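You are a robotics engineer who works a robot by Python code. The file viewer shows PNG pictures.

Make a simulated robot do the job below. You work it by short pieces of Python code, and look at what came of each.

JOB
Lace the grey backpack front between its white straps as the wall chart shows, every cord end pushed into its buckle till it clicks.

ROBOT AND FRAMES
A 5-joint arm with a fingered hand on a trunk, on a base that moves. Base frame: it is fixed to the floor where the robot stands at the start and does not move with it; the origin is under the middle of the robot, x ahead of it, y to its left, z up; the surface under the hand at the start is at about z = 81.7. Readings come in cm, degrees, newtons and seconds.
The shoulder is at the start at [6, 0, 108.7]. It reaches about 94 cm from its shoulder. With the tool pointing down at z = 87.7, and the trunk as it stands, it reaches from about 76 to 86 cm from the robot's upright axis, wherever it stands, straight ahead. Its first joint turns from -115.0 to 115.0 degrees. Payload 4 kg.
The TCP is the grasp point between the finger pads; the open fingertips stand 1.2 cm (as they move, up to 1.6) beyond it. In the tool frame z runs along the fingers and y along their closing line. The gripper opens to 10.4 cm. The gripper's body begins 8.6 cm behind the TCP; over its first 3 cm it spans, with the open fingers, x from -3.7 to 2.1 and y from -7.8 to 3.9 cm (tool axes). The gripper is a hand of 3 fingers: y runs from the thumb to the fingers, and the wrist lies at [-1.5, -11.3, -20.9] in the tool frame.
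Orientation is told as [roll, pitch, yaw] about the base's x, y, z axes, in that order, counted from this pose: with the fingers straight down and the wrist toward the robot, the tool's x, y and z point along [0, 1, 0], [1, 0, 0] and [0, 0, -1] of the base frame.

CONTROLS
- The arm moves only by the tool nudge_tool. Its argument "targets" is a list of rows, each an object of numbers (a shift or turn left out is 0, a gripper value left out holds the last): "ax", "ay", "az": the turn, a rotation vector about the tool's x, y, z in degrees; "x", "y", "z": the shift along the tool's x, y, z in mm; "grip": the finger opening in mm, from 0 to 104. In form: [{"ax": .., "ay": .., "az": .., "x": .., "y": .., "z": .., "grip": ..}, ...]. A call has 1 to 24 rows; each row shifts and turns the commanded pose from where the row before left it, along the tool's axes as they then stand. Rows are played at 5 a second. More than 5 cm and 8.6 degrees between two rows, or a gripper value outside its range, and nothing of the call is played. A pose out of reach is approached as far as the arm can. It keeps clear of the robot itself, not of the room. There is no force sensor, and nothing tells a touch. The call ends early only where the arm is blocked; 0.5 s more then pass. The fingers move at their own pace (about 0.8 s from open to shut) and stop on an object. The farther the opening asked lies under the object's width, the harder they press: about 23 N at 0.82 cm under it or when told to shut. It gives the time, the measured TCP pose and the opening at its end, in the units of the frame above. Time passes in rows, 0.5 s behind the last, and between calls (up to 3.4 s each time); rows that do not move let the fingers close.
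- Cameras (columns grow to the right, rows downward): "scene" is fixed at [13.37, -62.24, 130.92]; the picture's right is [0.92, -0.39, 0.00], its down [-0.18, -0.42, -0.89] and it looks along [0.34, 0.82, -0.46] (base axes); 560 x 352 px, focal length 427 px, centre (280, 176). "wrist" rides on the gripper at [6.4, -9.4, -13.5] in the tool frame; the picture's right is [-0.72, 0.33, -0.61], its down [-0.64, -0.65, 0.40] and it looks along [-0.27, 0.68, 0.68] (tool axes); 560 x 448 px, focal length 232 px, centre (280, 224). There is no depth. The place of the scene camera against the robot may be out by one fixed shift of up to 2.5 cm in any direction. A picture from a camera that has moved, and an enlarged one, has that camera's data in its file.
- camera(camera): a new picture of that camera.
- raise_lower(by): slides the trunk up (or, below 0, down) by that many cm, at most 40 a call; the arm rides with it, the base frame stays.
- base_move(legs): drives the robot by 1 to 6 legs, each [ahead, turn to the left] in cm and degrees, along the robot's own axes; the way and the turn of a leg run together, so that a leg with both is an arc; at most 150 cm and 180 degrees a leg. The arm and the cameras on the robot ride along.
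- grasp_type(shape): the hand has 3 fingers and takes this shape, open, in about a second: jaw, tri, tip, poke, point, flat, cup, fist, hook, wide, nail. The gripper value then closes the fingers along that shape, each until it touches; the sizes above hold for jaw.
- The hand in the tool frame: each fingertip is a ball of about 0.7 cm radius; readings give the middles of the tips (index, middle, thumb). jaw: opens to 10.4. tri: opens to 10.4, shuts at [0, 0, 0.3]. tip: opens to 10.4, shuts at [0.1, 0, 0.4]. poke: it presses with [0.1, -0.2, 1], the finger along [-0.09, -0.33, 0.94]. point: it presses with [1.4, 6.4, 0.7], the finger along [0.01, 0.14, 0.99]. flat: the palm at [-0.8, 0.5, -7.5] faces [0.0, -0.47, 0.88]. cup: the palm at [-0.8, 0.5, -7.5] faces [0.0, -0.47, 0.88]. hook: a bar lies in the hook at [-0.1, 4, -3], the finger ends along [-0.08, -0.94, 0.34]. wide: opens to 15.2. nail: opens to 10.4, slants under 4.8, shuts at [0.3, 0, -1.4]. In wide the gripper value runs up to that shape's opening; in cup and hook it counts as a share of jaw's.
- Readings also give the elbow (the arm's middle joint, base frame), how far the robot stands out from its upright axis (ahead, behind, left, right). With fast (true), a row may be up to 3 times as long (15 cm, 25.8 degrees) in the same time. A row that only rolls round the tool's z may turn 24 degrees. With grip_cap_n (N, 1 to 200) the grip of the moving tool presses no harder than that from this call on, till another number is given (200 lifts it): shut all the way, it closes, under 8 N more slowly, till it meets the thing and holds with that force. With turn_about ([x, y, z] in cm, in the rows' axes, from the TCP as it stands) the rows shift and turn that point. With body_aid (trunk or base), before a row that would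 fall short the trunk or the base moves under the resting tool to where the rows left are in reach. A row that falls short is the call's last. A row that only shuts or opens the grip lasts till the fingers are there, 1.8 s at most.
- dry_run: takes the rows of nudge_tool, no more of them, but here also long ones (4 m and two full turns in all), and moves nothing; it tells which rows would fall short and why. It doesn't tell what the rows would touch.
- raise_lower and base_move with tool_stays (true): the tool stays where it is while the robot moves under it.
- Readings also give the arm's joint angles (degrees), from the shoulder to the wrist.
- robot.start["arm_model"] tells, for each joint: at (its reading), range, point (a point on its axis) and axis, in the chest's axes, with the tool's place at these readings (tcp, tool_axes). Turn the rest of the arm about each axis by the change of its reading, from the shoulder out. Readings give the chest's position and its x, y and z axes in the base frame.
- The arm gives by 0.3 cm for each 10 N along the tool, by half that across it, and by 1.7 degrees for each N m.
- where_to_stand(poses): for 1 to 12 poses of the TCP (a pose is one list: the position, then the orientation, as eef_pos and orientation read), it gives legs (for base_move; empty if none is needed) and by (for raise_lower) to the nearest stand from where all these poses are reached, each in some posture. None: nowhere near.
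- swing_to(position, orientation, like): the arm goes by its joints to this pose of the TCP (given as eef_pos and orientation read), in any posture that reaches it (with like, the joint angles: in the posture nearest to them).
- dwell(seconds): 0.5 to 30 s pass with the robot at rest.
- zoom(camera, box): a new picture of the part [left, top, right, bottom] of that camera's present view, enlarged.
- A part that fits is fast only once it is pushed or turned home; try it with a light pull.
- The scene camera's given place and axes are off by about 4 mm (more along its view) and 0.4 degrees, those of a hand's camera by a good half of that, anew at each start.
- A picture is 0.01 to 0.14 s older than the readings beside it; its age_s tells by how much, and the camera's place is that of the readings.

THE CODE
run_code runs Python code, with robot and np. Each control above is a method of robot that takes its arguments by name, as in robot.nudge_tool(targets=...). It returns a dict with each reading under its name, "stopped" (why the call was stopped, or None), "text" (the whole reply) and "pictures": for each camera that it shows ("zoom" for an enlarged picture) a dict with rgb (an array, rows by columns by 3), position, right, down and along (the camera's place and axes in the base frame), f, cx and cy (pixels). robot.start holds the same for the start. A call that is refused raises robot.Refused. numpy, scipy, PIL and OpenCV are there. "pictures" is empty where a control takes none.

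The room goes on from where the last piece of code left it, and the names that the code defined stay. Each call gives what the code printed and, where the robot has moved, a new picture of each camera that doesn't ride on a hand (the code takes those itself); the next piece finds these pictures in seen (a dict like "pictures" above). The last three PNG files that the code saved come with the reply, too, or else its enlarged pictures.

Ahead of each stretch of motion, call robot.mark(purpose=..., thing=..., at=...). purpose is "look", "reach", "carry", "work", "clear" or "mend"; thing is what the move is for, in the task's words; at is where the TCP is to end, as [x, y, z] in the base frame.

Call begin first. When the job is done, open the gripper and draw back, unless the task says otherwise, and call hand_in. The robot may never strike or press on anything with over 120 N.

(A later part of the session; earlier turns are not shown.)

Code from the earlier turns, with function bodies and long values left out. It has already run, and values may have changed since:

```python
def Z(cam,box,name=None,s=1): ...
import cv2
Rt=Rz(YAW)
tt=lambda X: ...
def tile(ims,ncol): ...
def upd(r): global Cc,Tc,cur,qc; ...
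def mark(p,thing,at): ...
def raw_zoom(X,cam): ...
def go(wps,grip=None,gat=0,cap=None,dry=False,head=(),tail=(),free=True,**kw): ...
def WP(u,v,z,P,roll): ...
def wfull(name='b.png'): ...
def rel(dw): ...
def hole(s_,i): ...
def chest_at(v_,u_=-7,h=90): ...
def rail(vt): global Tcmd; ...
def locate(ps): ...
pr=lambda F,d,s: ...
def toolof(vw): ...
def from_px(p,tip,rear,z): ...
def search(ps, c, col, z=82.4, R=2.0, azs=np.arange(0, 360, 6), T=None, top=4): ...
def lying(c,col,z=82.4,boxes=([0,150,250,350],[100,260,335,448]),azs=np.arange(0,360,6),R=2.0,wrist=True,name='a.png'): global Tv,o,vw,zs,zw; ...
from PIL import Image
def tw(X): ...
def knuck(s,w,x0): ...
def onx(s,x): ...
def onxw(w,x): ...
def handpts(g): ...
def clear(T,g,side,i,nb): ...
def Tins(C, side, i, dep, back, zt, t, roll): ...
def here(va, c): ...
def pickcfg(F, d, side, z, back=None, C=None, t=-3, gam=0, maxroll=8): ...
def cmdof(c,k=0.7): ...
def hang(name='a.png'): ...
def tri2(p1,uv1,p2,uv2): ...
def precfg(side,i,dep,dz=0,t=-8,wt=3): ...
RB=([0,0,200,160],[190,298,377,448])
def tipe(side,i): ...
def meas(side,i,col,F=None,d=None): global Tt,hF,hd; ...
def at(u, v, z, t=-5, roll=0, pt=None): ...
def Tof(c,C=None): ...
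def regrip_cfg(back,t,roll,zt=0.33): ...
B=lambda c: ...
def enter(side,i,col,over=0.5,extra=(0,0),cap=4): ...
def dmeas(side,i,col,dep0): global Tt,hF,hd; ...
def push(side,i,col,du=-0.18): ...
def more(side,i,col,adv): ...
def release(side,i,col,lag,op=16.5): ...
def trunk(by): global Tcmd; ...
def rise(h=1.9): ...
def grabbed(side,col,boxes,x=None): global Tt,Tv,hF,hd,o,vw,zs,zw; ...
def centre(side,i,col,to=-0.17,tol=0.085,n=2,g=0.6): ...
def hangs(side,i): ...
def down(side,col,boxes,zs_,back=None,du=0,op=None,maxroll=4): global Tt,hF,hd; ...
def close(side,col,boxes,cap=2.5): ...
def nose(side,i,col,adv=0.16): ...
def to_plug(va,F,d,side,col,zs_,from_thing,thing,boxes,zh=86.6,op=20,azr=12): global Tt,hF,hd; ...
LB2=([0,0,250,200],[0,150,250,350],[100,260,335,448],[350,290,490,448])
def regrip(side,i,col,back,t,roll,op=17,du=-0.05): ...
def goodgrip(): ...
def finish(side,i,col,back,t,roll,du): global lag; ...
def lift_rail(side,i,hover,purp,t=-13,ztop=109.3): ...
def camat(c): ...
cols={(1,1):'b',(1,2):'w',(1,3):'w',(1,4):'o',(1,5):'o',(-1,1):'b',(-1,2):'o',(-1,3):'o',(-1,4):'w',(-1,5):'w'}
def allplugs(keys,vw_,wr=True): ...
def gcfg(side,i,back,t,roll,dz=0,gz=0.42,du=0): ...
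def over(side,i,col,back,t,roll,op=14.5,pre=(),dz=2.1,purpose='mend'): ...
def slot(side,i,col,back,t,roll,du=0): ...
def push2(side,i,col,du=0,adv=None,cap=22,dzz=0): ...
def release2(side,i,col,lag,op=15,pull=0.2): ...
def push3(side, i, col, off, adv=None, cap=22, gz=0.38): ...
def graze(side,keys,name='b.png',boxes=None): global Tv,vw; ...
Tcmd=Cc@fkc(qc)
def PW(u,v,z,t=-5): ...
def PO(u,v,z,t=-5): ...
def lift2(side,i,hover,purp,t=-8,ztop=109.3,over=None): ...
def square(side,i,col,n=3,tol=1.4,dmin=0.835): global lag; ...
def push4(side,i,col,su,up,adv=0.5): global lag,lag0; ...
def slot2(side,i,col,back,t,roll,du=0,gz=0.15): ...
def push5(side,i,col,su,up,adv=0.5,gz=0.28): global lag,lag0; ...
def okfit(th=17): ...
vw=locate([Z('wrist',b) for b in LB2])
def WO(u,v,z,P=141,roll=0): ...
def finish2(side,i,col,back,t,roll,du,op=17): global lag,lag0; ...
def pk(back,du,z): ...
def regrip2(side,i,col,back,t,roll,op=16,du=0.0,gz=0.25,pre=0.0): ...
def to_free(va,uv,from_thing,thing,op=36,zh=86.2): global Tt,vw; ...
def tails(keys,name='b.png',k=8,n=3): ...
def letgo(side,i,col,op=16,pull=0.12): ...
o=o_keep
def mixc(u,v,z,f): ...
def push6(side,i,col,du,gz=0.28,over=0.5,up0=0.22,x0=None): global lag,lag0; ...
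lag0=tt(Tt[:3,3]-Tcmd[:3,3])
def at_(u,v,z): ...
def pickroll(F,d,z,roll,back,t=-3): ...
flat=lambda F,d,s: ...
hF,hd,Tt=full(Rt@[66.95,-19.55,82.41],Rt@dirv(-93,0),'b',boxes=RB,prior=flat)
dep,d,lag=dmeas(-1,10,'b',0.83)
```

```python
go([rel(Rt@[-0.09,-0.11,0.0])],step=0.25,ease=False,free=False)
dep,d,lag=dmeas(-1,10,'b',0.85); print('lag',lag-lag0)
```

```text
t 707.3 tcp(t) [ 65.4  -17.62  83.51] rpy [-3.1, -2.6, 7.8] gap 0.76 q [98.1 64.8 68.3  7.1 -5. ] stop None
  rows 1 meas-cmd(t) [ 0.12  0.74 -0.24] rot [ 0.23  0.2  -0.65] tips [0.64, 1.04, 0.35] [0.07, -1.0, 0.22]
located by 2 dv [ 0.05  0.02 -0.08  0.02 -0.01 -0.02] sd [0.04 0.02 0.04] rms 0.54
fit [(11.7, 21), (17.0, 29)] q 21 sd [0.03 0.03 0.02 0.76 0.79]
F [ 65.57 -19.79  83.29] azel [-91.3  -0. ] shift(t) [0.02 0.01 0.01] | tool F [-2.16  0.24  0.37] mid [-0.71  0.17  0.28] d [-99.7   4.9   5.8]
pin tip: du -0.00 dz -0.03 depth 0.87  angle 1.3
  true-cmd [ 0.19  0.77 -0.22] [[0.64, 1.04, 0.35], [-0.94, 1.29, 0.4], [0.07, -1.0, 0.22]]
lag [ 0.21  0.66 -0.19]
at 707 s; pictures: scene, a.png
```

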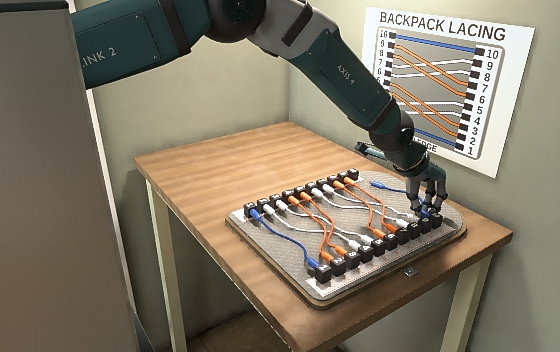

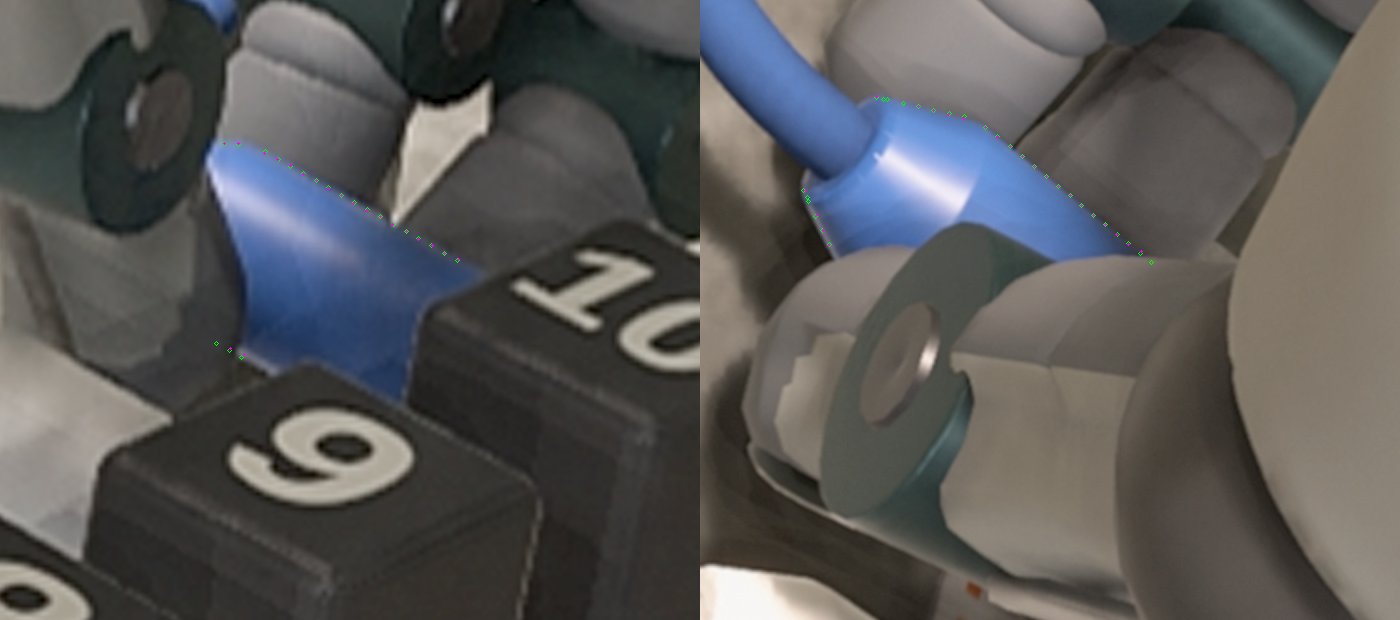

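```python
go([rel(Rt@[0.12,0.72,-0.12])],step=0.5,ease=False,free=False,tail=[dict(grip=15,y=1.0),dict(y=0.7)])
dep,d,lag=dmeas(-1,10,'b',0.85); cols[(-1,10)]='b'
p=wfull()
```

```text
t 708.5 tcp(t) [ 65.46 -17.6   83.55] rpy [-3.0, -2.7, 7.6] gap 1.43 q [98.  65.  68.   7.3 -4.7] stop None
  rows 4 meas-cmd(t) [-0.11  0.06 -0.09] rot [0.17 0.28 0.11] tips [0.61, 1.5, 0.49] [0.03, -1.24, 0.18]
located by 2 dv [ 0.03 -0.05 -0.03  0.02 -0.01 -0.02] sd [0.03 0.02 0.04] rms 0.38
fit [(13.6, 24), (23.1, 38)] q 27 sd [0.03 0.03 0.02 0.61 0.71]
F [ 65.57 -19.75  83.28] azel [-91.5   0.5] shift(t) [0.01 0.02 0.  ] | tool F [-2.17  0.21  0.43] mid [-0.73  0.14  0.37] d [-99.8   4.8   4.6]
pin tip: du -0.01 dz -0.04 depth 0.83  angle 1.6
  true-cmd [-0.06  0.11 -0.04] [[0.61, 1.5, 0.49], [-1.01, 1.62, 0.54], [0.03, -1.24, 0.18]]
at 709 s; pictures: scene, a.png, b.png
```

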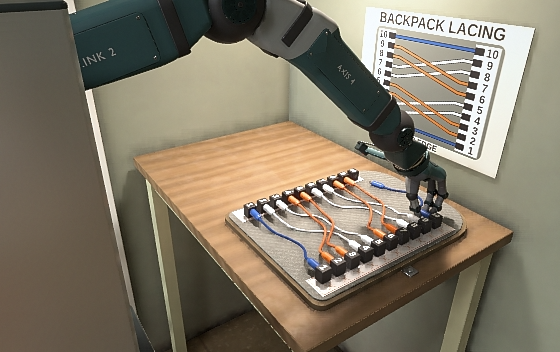

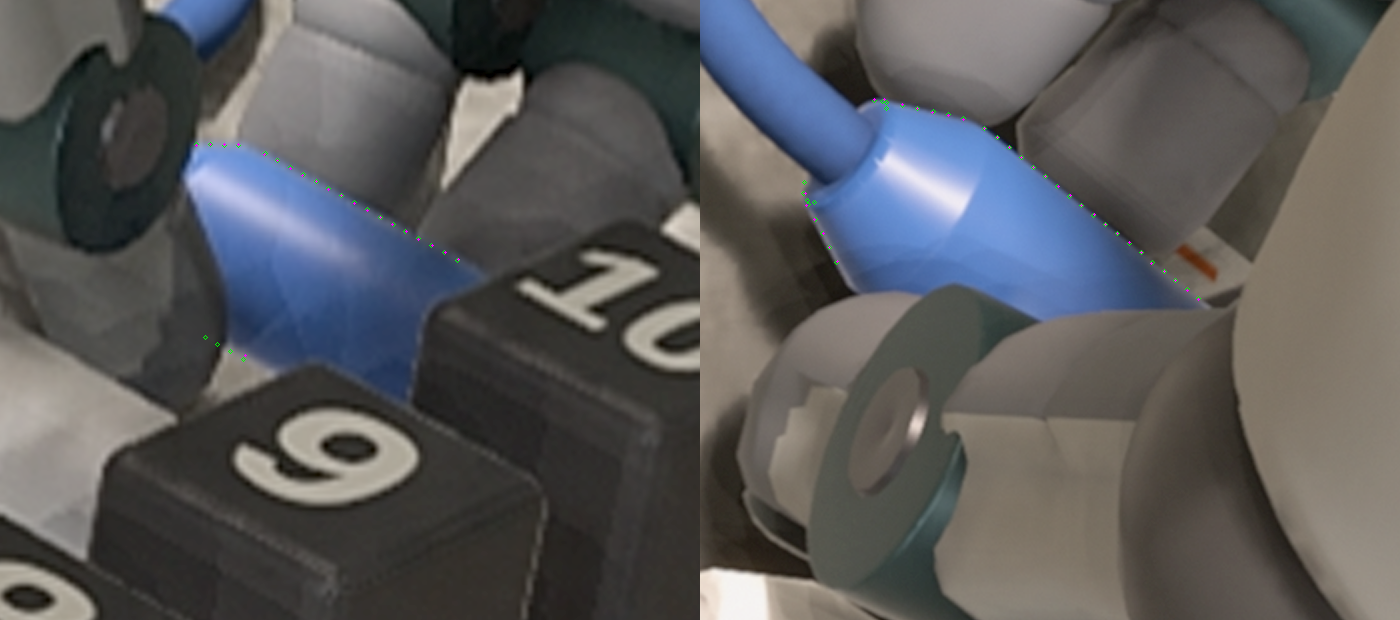

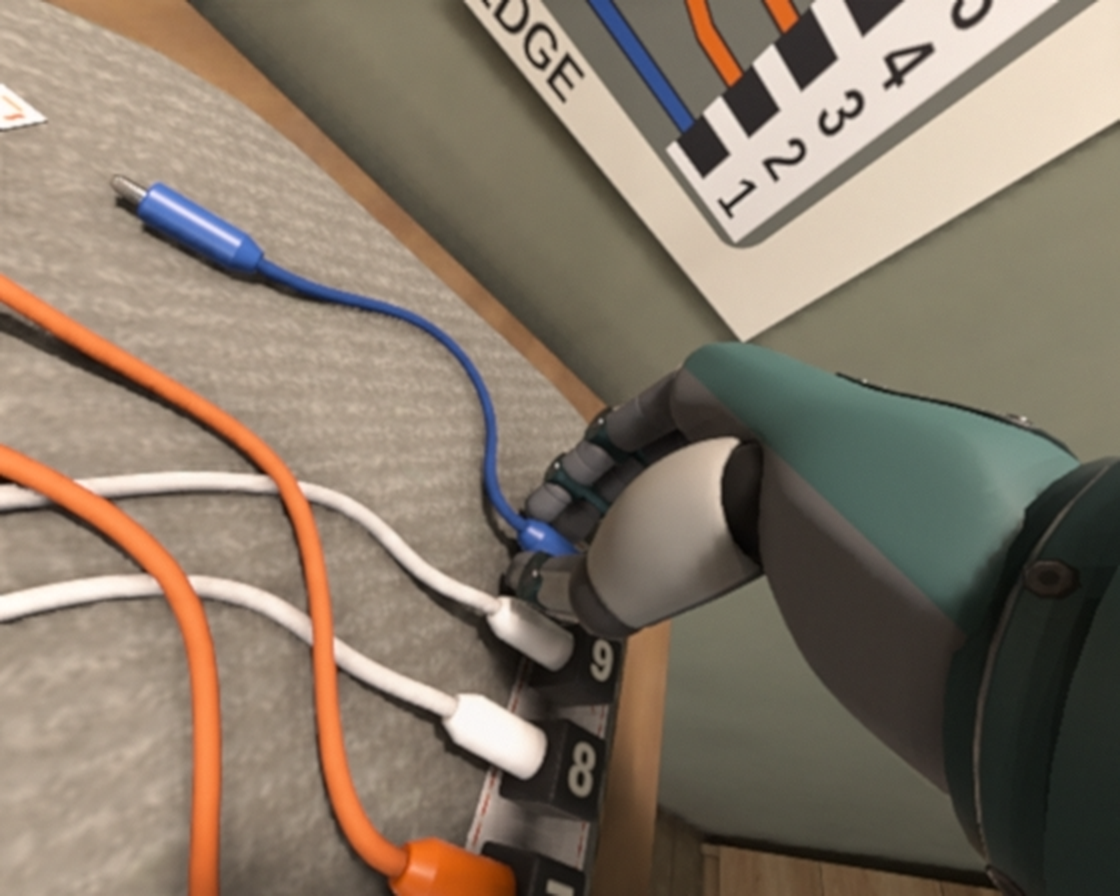

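```python
vw_=vw; Tv=Tt
allplugs([(-1,8),(-1,9)],vw_)
hF,hd,Tt=lying(Rt@[68.0,-3.2,82.39],'b',z=82.39,boxes=RB,azs=np.arange(80,125,4),R=1.6)
Ff,df=o['F'].copy(),o['d'].copy()
for v in (-14.7,-12,-9,-6,-3): 
    print(v,end=' '); pickcfg(Ff,df,1,82.96,C=chest_at(v),maxroll=4)
```

```text
fit [(24.6, 40), (51.7, 83)] q 58 sd [0.01 0.01 0.01 0.14 0.34]
(-1, 8) w depth 0.759 [-92.3   3.3]
fit [(23.4, 41), (50.6, 81)] q 56 sd [0.01 0.01 0.01 0.23 0.41]
(-1, 9) w depth 0.851 [-90.6   0.2]
located by 2 dv [ 0.03 -0.05 -0.03  0.02 -0.01 -0.02] sd [0.03 0.02 0.04] rms 0.37
fit [(65.3, 102), (60.3, 95)]
F [67.64 -1.46 82.41] azel [105.4   0.2] shift(t) [0.01 0.02 0.  ] | tool F [16.24  0.88  0.37] mid [14.88  1.36  0.47] d [ 93.9 -33.6  -7. ]
-14.7 pick roll -4 in-hand yaw -8.5 err 0.00
-12 pick roll -4 in-hand yaw -10.6 err 0.00
-9 pick roll -4 in-hand yaw -12.8 err 0.00
-6 pick roll -4 in-hand yaw -15.1 err 0.00
-3 pick roll -4 in-hand yaw -17.4 err 0.00
at 709 s; pictures: a.png
```

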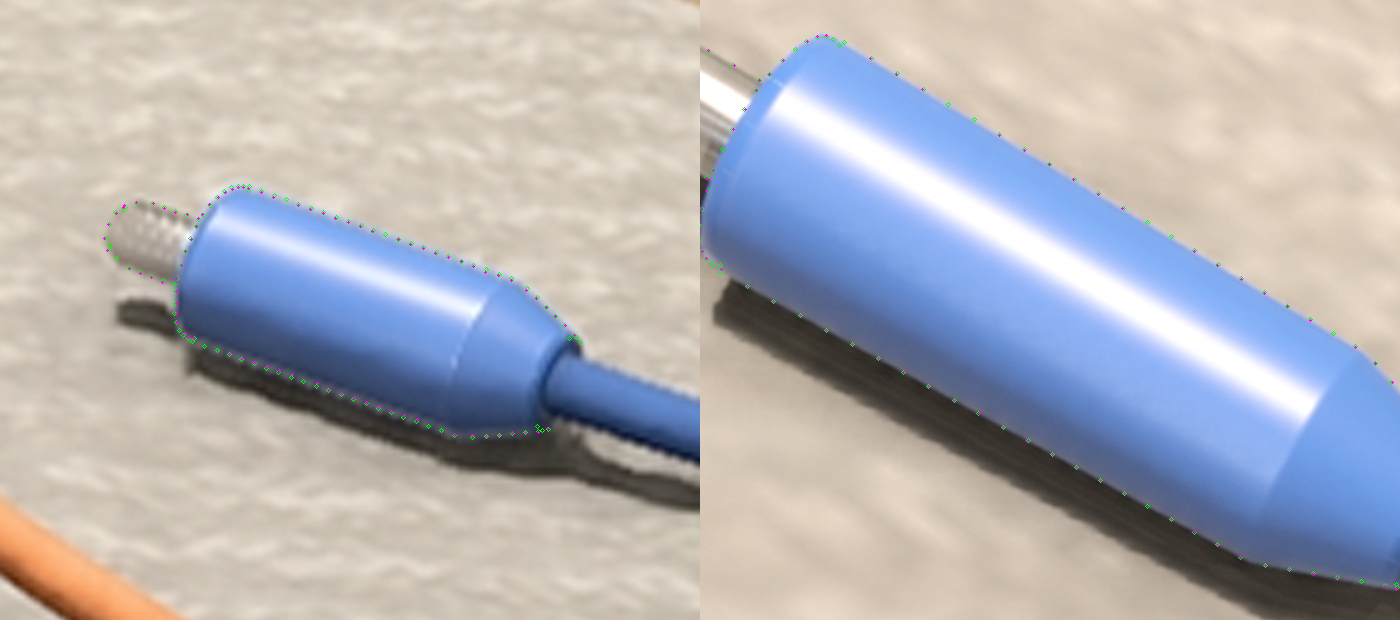

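```python
ims=[]
for i in (8,9):
    H_,dH_=hole(-1,i); z=raw_zoom(H_-1.0*dH_,'wrist'); ims.append(cv2.resize(z['rgb'],None,fx=1.4,fy=1.4,interpolation=cv2.INTER_CUBIC))
Image.fromarray(tile(ims,2)).save('b.png')
r=allplugs([(-1,i) for i in range(1,10)],vw_,wr=False)
```

```text
fit [(22.9, 47)] q 16 sd [0.02 0.17 0.05 2.28 2.84]
(-1, 1) b depth 0.813 [-90.6   0.4]
fit [(29.6, 47)] q 23 sd [0.02 0.17 0.05 2.43 2.85]
(-1, 2) o depth 0.862 [-89.4  -0.4]
fit [(28.1, 48)] q 21 sd [0.02 0.16 0.05 2.45 2.56]
(-1, 3) o depth 0.781 [-89.5   1.9]
fit [(26.4, 39)] q 21 sd [0.02 0.16 0.05 2.46 2.46]
(-1, 4) w depth 0.820 [-91.1   2.5]
fit [(23.7, 39)] q 18 sd [0.02 0.16 0.05 2.77 2.5 ]
(-1, 5) w depth 0.825 [-88.6   2.7]
fit [(26.2, 40)] q 20 sd [0.03 0.17 0.05 3.29 2.91]
(-1, 6) o depth 0.861 [-87.5  -1.6]
fit [(26.7, 39)] q 21 sd [0.03 0.16 0.05 3.28 2.77]
(-1, 7) o depth 0.920 [-88.7  -1. ]
fit [(26.2, 39)] q 20 sd [0.03 0.16 0.05 3.37 2.67]
(-1, 8) w depth 0.913 [-88.4  -0.4]
fit [(24.9, 39)] q 19 sd [0.04 0.17 0.05 4.02 3.04]
(-1, 9) w depth 0.989 [-85.9  -3.4]
at 709 s; pictures: b.png
```

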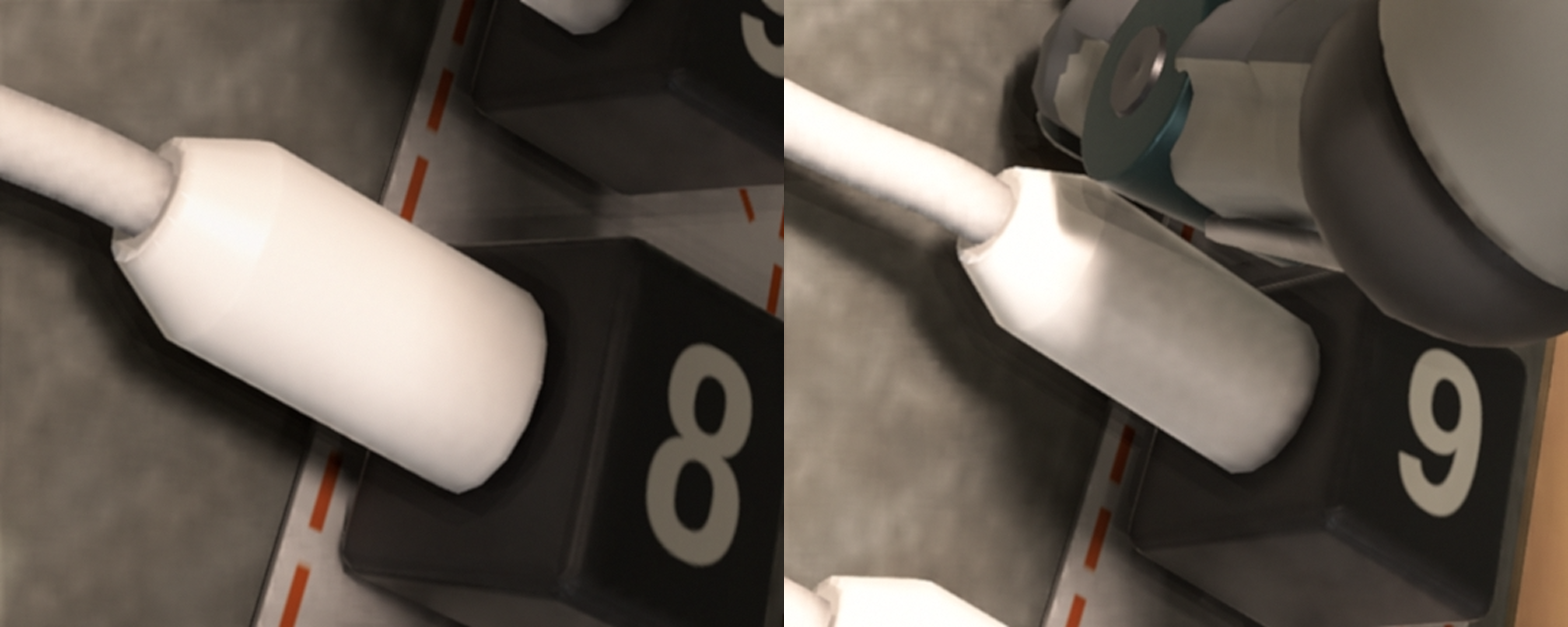

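```python
print(over(-1,8,'w',2.2,-7,-5,op=15,pre=[rise(2.4)]))
o8=o; r=allplugs([(-1,5),(-1,6),(-1,7)],vw); o=o8
```

```text
t 710.2 tcp(t) [ 58.93 -17.52  85.76] rpy [-3.8, -6.7, 7.2] gap 1.69 q [98.7 52.9 91.5 -8.3 -5.2] stop None
  rows 6 meas-cmd(t) [-0.03  0.05 -0.08] rot [ 0.16 -0.3  -0.07] tips [0.61, 1.5, 0.49] [-0.11, -1.53, 0.2]
located by 4 dv [ 0.04  0.04 -0.14 -0.07  0.05 -0.01] sd [0.02 0.01 0.02] rms 0.77
fit [(21.6, 37), (24.5, 40)] q 35 sd [0.02 0.02 0.02 0.59 0.63]
F [ 59.2  -19.69  83.28] azel [-91.3   2.3] shift(t) [ 0.   -0.01 -0.  ] | tool F [-1.96  0.05  2.69] mid [-0.52 -0.04  2.64] d [-99.8   6.    3.1]
pin tip: du 0.02 dz -0.01 depth 0.77  angle 2.6
  true-cmd [ 0.07  0.03 -0.03] [[0.61, 1.5, 0.49], [-1.08, 1.47, 0.41], [-0.11, -1.53, 0.2]]
(np.float64(0.7677950881558524), array([-0.02, -1.  ,  0.04]), array([ 0.07,  0.03, -0.03]))
fit [(23.5, 40), (32.8, 50)] q 43 sd [0.01 0.01 0.01 0.1  0.33]
(-1, 5) w depth 0.811 [-89.6   3.8]
fit [(25.5, 40), (36.4, 71)] q 45 sd [0.01 0.01 0.01 0.15 0.42]
(-1, 6) o depth 0.856 [-88.2  -1. ]
fit [(26.9, 40), (46.6, 82)] q 55 sd [0.01 0.01 0.01 0.24 0.41]
(-1, 7) o depth 0.863 [-90.3   0.3]
at 710 s; pictures: scene, a.png
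```

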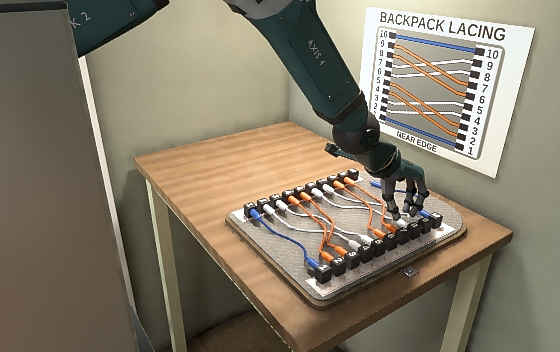

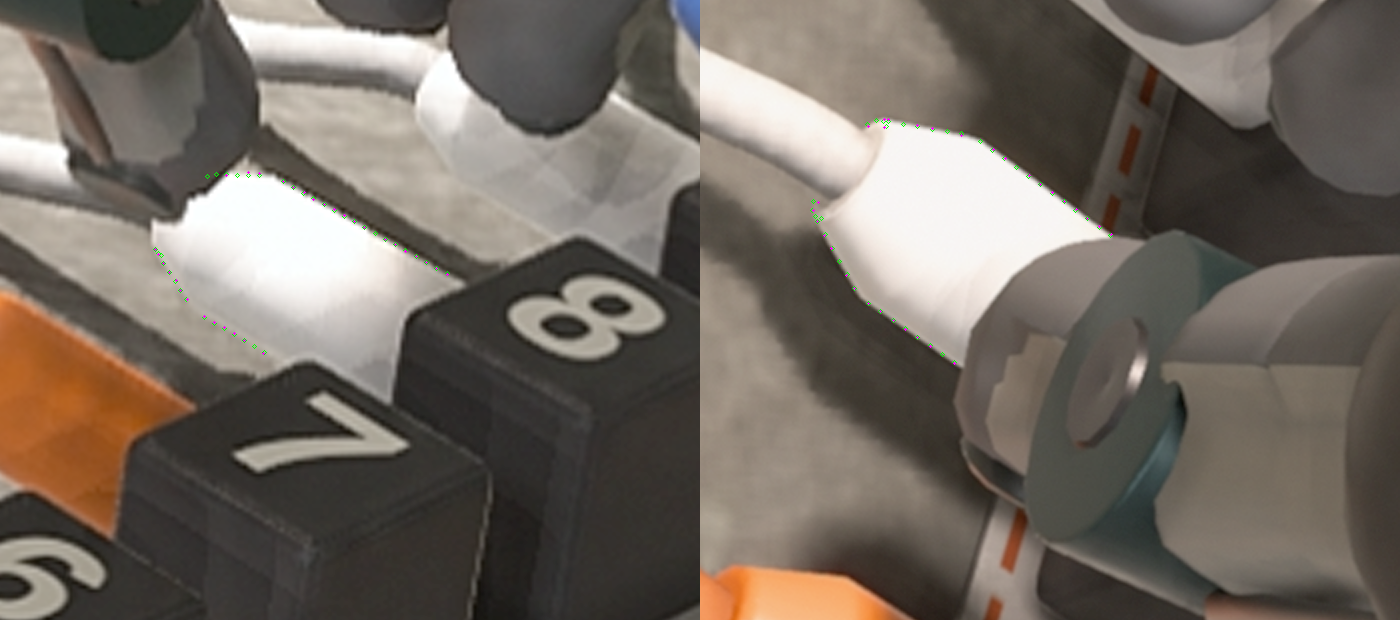

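```python
print(slot2(-1,8,'w',2.2,-7,-5,du=-0.05,gz=0.25))
```

```text
t 711.7 tcp(t) [ 59.09 -17.47  83.54] rpy [-3.6, -6.8, 7.4] gap 1.51 q [98.7 55.8 90.2 -9.9 -5.2] stop None
  rows 5 meas-cmd(t) [ 0.02  0.14 -0.06] rot [ 0.04 -0.07 -0.28] tips [0.61, 1.5, 0.49] [0.01, -1.43, 0.32]
located by 3 dv [ 0.04  0.01 -0.1  -0.03  0.03  0.02] sd [0.02 0.01 0.02] rms 0.46
fit [(19.0, 30), (25.5, 43)] q 34 sd [0.02 0.02 0.02 0.53 0.55]
F [ 59.19 -19.68  83.28] azel [-91.    1.9] shift(t) [-0.01  0.   -0.01] | tool F [-2.13  0.18  0.56] mid [-0.69  0.09  0.5 ] d [-99.7   6.4   3.6]
pin tip: du 0.02 dz -0.02 depth 0.75  angle 2.2
  true-cmd [0.06 0.11 0.07] [[0.61, 1.5, 0.49], [-1.21, 1.49, 0.22], [0.01, -1.43, 0.32]]
(np.float64(0.7543219717928056), array([-0.02, -1.  ,  0.03]), array([0.06, 0.11, 0.07]))
at 712 s; pictures: scene, a.png
```

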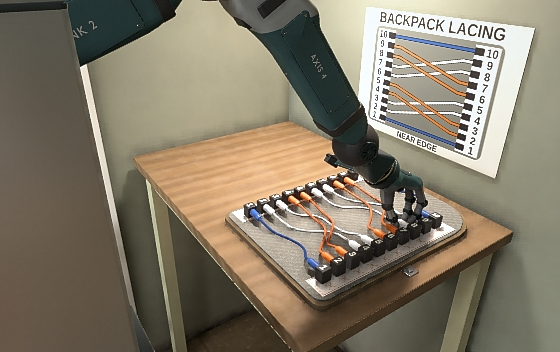

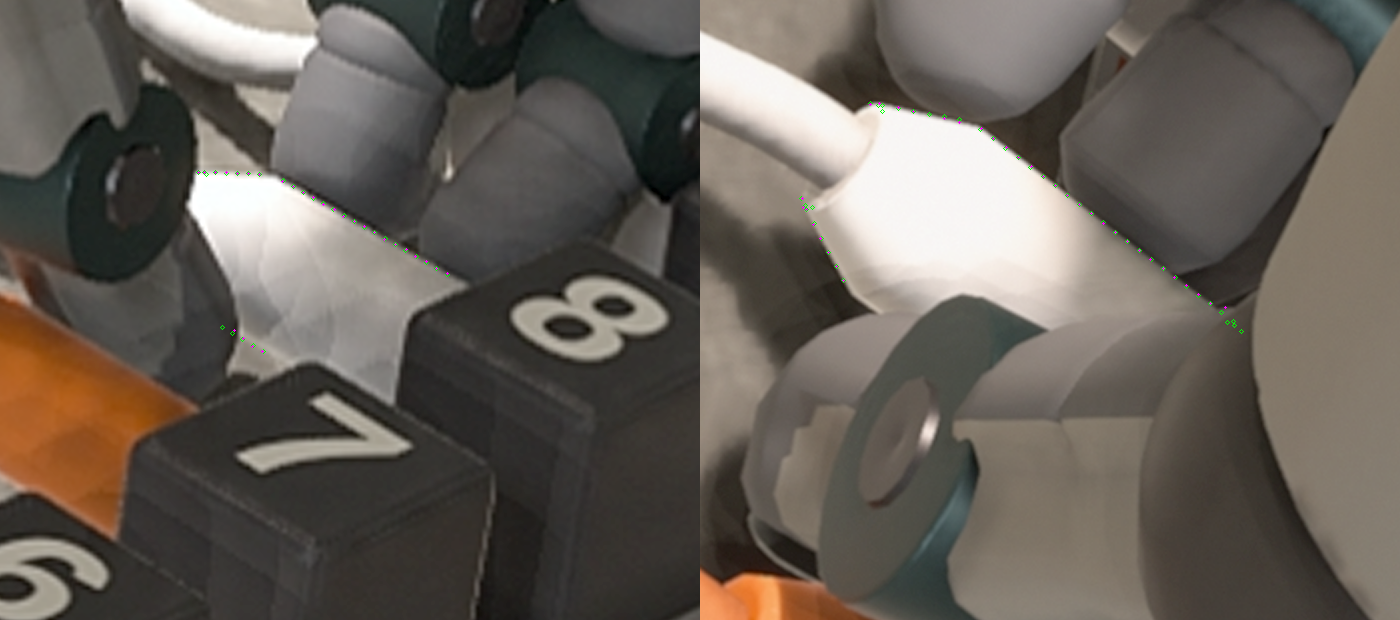

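```python
print(push4(-1,8,'w',-0.07,0.14,adv=0.68), lag-lag0)
```

```text
t 713.4 tcp(t) [ 58.99 -17.82  83.74] rpy [-3.5, -6.8, 6.9] gap 0.55 q [99.  55.6 90.4 -9.9 -4.9] stop None
  rows 4 meas-cmd(t) [-0.01  0.48 -0.  ] rot [ 0.04  0.04 -0.37] tips [0.93, 1.02, 0.4] [0.29, -1.01, 0.4]
located by 3 dv [ 0.03 -0.01 -0.05 -0.01 -0.02 -0.04] sd [0.02 0.01 0.02] rms 0.30
fit [(14.5, 25), (13.2, 27)] q 20 sd [0.02 0.02 0.02 0.7  0.63]
F [ 59.19 -19.72  83.29] azel [-91.1   0.9] shift(t) [-0.   -0.   -0.01] | tool F [-1.95  0.24  0.62] mid [-0.51  0.14  0.54] d [-99.6   6.8   5.3]
pin tip: du 0.02 dz -0.02 depth 0.80  angle 1.4
  true-cmd [0.07 0.58 0.01] [[0.93, 1.02, 0.4], [-0.99, 1.21, 0.5], [0.29, -1.01, 0.4]]
0.800395341955442 [ 0.01  0.47 -0.06]
at 713 s; pictures: scene, a.png
```

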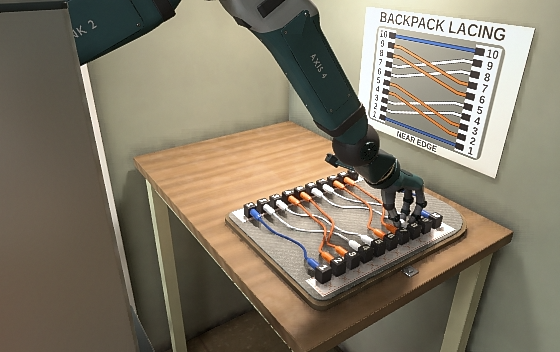

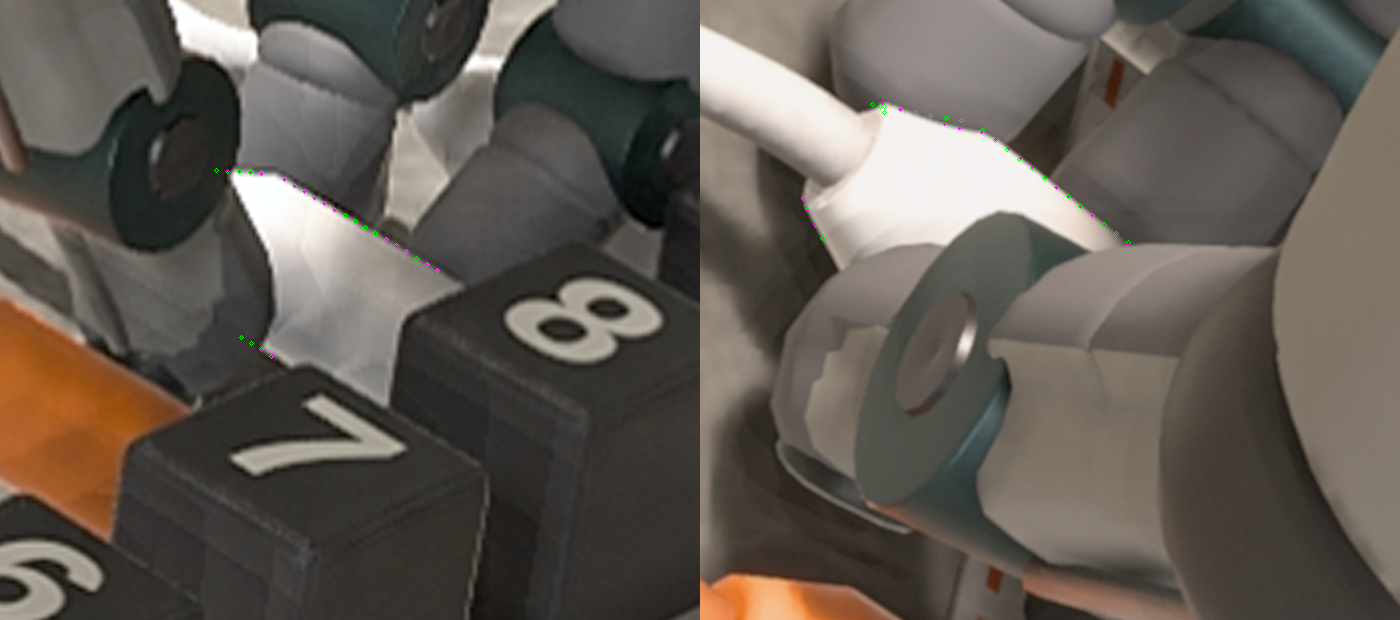

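```python
go([rel(Rt@[-0.07,-0.15,0.04])],step=0.25,ease=False,free=False)
dep,d,lag=dmeas(-1,8,'w',0.84); print('lag',lag-lag0)
```

```text
t 713.9 tcp(t) [ 59.01 -17.78  83.75] rpy [-3.5, -6.7, 6.9] gap 0.55 q [99.  55.6 90.3 -9.8 -4.9] stop None
  rows 1 meas-cmd(t) [ 0.09  0.65 -0.03] rot [ 0.13  0.1  -0.53] tips [0.66, 1.09, 0.45] [0.12, -1.03, 0.38]
located by 3 dv [ 0.01 -0.02 -0.05  0.   -0.03 -0.1 ] sd [0.02 0.01 0.02] rms 0.35
fit [(14.5, 23), (17.4, 30)] q 24 sd [0.02 0.02 0.02 0.63 0.62]
F [ 59.2  -19.74  83.29] azel [-91.6   0.7] shift(t) [-0. -0. -0.] | tool F [-1.99  0.21  0.63] mid [-0.55  0.13  0.55] d [-99.7   5.9   5.6]
pin tip: du 0.02 dz -0.02 depth 0.82  angle 1.8
  true-cmd [ 0.17  0.74 -0.01] [[0.66, 1.09, 0.45], [-1.15, 1.22, 0.42], [0.12, -1.03, 0.38]]
lag [ 0.11  0.62 -0.09]
at 714 s; pictures: scene, a.png
```

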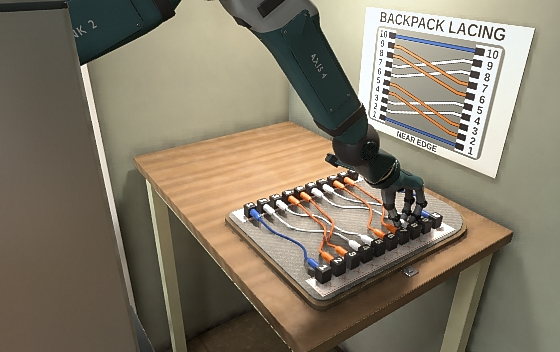

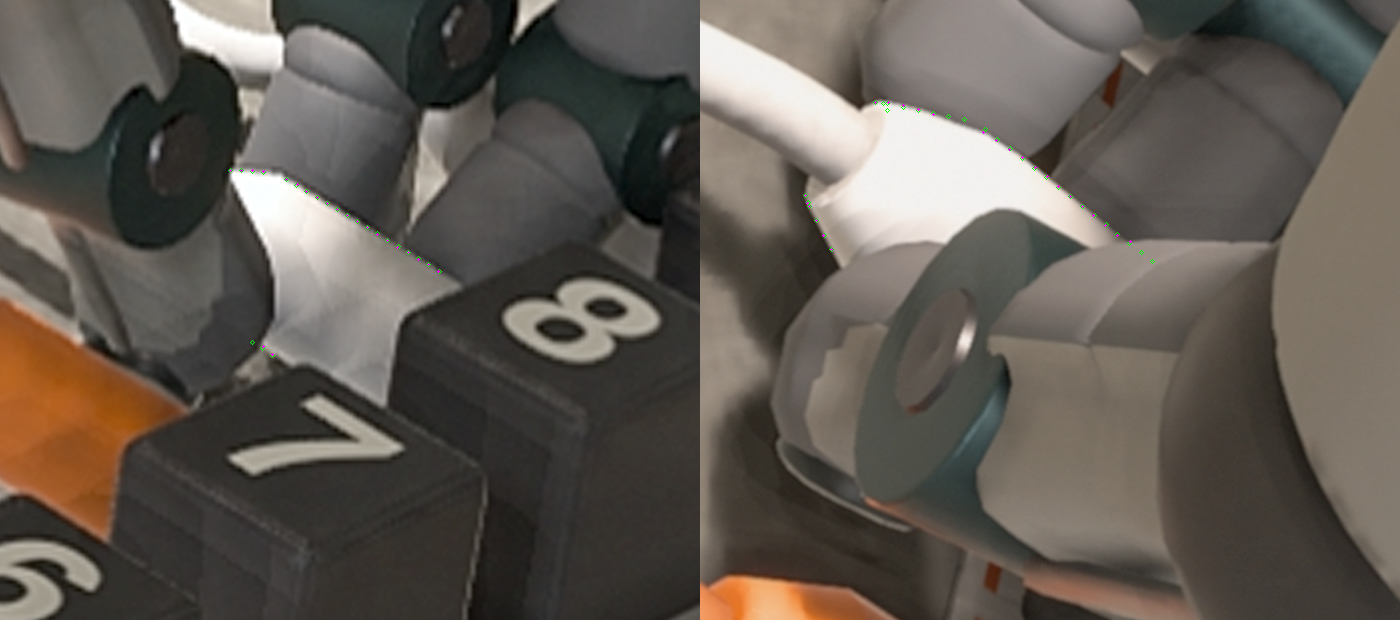

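```python
go([rel(Rt@[-0.15,0.0,0.06])],step=0.25,ease=False,free=False)
dep,d,lag=dmeas(-1,8,'w',0.84); print('lag',lag-lag0)
```

```text
t 714.4 tcp(t) [ 58.93 -17.83  83.77] rpy [-3.4, -6.8, 6.7] gap 0.58 q [ 99.   55.3  90.8 -10.   -4.9] stop None
  rows 1 meas-cmd(t) [ 0.15  0.59 -0.07] rot [ 0.03  0.24 -0.39] tips [0.66, 1.09, 0.45] [0.12, -1.03, 0.38]
located by 3 dv [ 0.04 -0.01 -0.07 -0.02  0.02 -0.02] sd [0.02 0.01 0.02] rms 0.36
fit [(14.4, 23), (17.6, 30)] q 24 sd [0.02 0.02 0.02 0.62 0.62]
F [ 59.18 -19.75  83.31] azel [-90.5   0.1] shift(t) [-0.  0. -0.] | tool F [-2.    0.3   0.67] mid [-0.56  0.18  0.57] d [-99.5   8.    6.8]
pin tip: du 0.02 dz -0.02 depth 0.83  angle 0.5
  true-cmd [ 0.22  0.73 -0.03] [[0.66, 1.09, 0.45], [-1.12, 1.27, 0.47], [0.12, -1.03, 0.38]]
lag [ 0.15  0.62 -0.1 ]
at 714 s; pictures: scene, a.png
```

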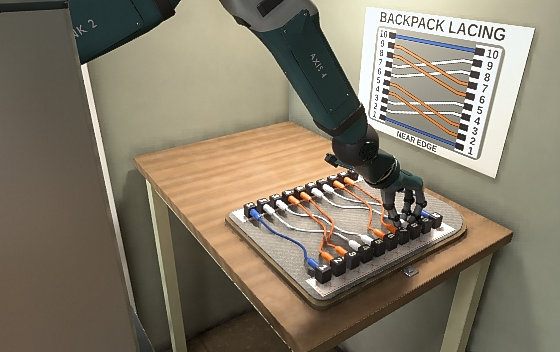

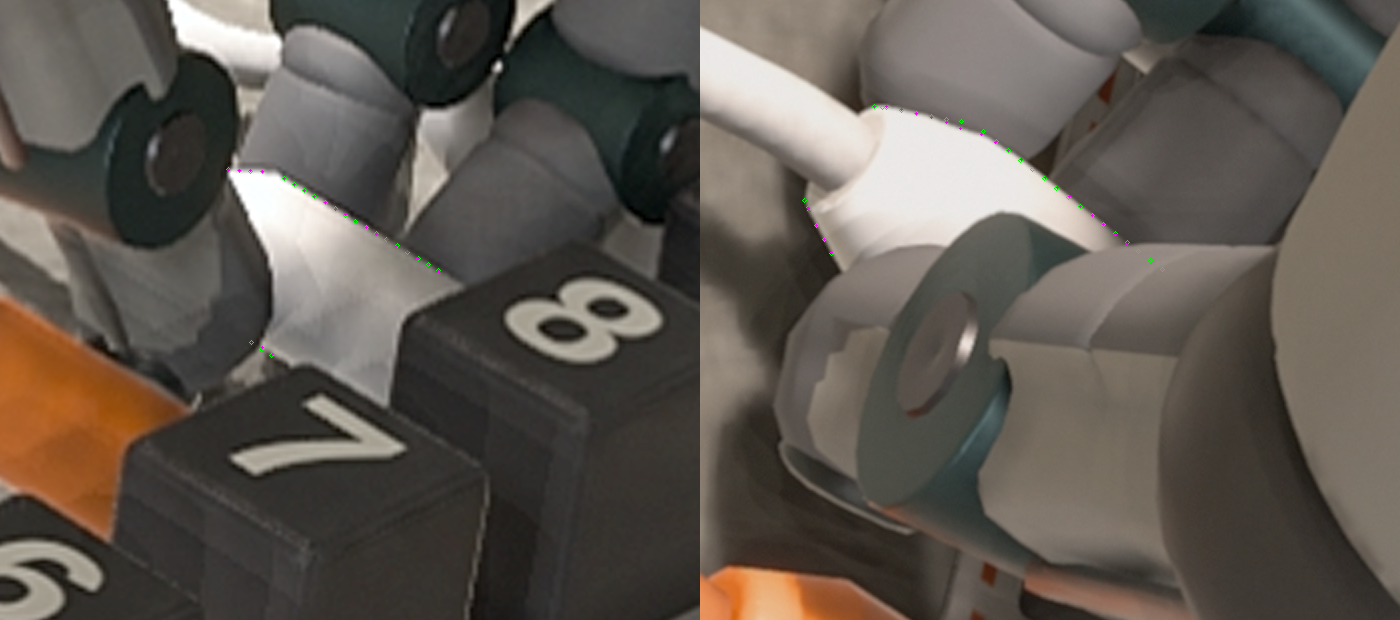

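```python
go([rel(Rt@[0.17,0.58,-0.04])],step=0.5,ease=False,free=False,tail=[dict(grip=14,y=1.0),dict(y=0.8)])
dep,d,lag=dmeas(-1,8,'w',0.85)
r=allplugs([(-1,6),(-1,7)],vw)
```

```text
t 715.7 tcp(t) [ 59.06 -17.85  83.7 ] rpy [-3.4, -6.8, 6.9] gap 1.24 q [98.8 55.7 90.2 -9.7 -4.9] stop None
  rows 4 meas-cmd(t) [-0.07  0.   -0.13] rot [ 0.05  0.19 -0.07] tips [0.69, 1.57, 0.44] [0.02, -1.4, 0.25]
located by 3 dv [-0.05 -0.05 -0.02 -0.   -0.01  0.01] sd [0.02 0.01 0.02] rms 0.27
fit [(14.4, 27), (23.0, 40)] q 27 sd [0.02 0.02 0.02 0.56 0.6 ]
F [ 59.17 -19.75  83.31] azel [-90.    0.1] shift(t) [-0.01  0.   -0.01] | tool F [-2.02  0.17  0.64] mid [-0.58  0.05  0.54] d [-99.4   8.6   6.8]
pin tip: du 0.02 dz -0.02 depth 0.83  angle 0.1
  true-cmd [-0.01  0.18 -0.03] [[0.69, 1.57, 0.44], [-1.17, 1.56, 0.36], [0.02, -1.4, 0.25]]
fit [(24.7, 41), (40.3, 75)] q 48 sd [0.01 0.01 0.01 0.14 0.37]
(-1, 6) o depth 0.849 [-88.3  -1. ]
fit [(19.7, 40), (42.9, 81)] q 44 sd [0.01 0.01 0.01 0.29 0.42]
(-1, 7) o depth 0.866 [-90.3   0.8]
at 716 s; pictures: scene, a.png
```

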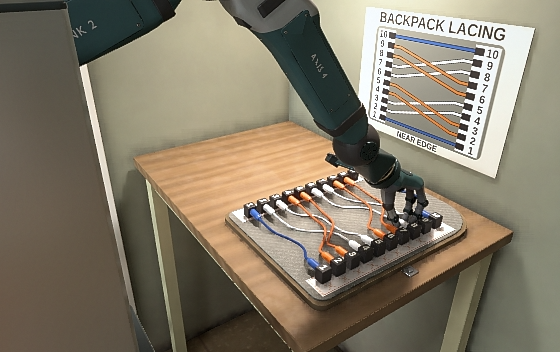

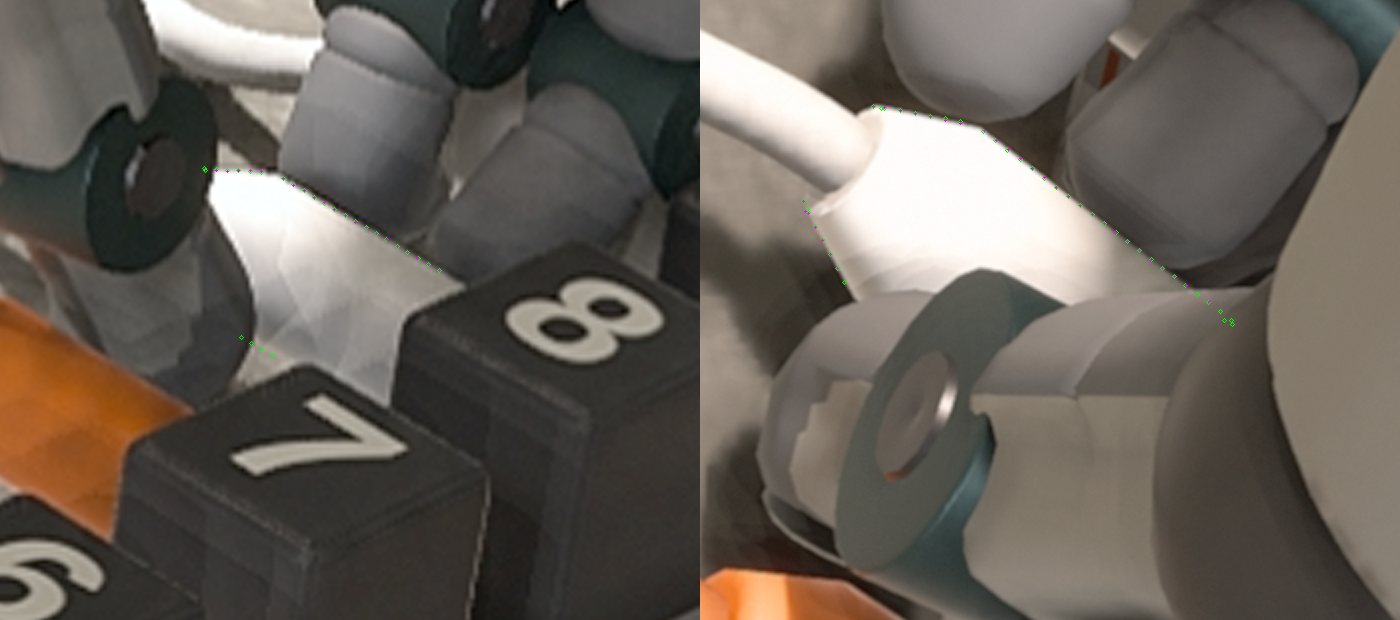

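```python
va=-4.0; ch=WP(68.3,-2.7,86.2,140,0)
mark('clear','white cord end in right buckle 8',rise())
c1=rise(2.4); c2=here(va,ch); c1b=c1*0.6+c2*0.4; c1b[2]=86.9
go([c1,c1b,c2],grip=22,gat=2,step=3)
vw=locate([Z('wrist',b) for b in ([0,0,250,200],[190,298,377,448],[300,280,470,448])]); Tv=toolof(vw)
r=allplugs([(-1,8),(-1,9),(-1,10)],vw); p=wfull('c.png')
mark('reach','blue cord end for left buckle 10',ch); rail(va)
hF,hd,Tt=lying(Ff-1.3*df,'b',z=82.39,boxes=LB2,azs=np.arange(94,119,4),R=0.8); print(tt(Tt[:3,3]),tt(Tcmd[:3,3]),cur['fingertips'])
```

```text
t 717.3 tcp(t) [ 68.26 -13.44  86.17] rpy [0.0, -2.6, 7.2] gap 2.16 q [94.8 66.1 60.8 13.5 -0.2] stop None
  rows 6 meas-cmd(t) [ 0.05  0.01 -0.04] rot [ 0.4   0.01 -0.09] tips [0.58, 1.9, 0.43] [0.02, -1.92, 0.28]
located by 3 dv [ 0.06 -0.04 -0.2  -0.09  0.13  0.  ] sd [0.02 0.01 0.02] rms 0.86
fit [(28.7, 41), (22.1, 43)] q 38 sd [0.01 0.01 0.02 0.12 0.39]
(-1, 8) w depth 0.826 [-91.    0.4]
fit [(28.4, 40), (50.5, 81)] q 61 sd [0.01 0.01 0.01 0.13 0.3 ]
(-1, 9) w depth 0.845 [-90.3   1.2]
fit [(23.3, 39), (46.2, 78)] q 52 sd [0.01 0.01 0.01 0.22 0.38]
(-1, 10) b depth 0.864 [-91.4   0.8]
base [-7.02 -3.87 90.1 ] asked -4.0 0.1 meas-cmd [-0.07 -0.12 -0.05]
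t 718.7 tcp(t) [68.21 -2.59 86.22] rpy [-0.1, -2.8, 7.3] gap 2.16 q [94.8 66.  61.  13.2 -0.1] stop None
located by 6 dv [ 0.05 -0.07 -0.06 -0.17 -0.06  0.05] sd [0.   0.   0.01] rms 0.73
fit [(67.5, 101), (50.9, 94)]
F [67.65 -1.45 82.4 ] azel [105.1  -0.2] shift(t) [ 0.02 -0.01  0.02] | tool F [ 1.05 -0.87  3.75] mid [-0.32 -0.38  3.78] d [ 94.1 -33.7  -1.7]
[68.24 -2.54 86.2 ] [68.25 -2.52 86.25] [[0.58, 1.9, 0.43], [-1.17, 1.77, 0.33], [0.02, -1.92, 0.28]]
at 719 s; pictures: scene, c.png, a.png
```

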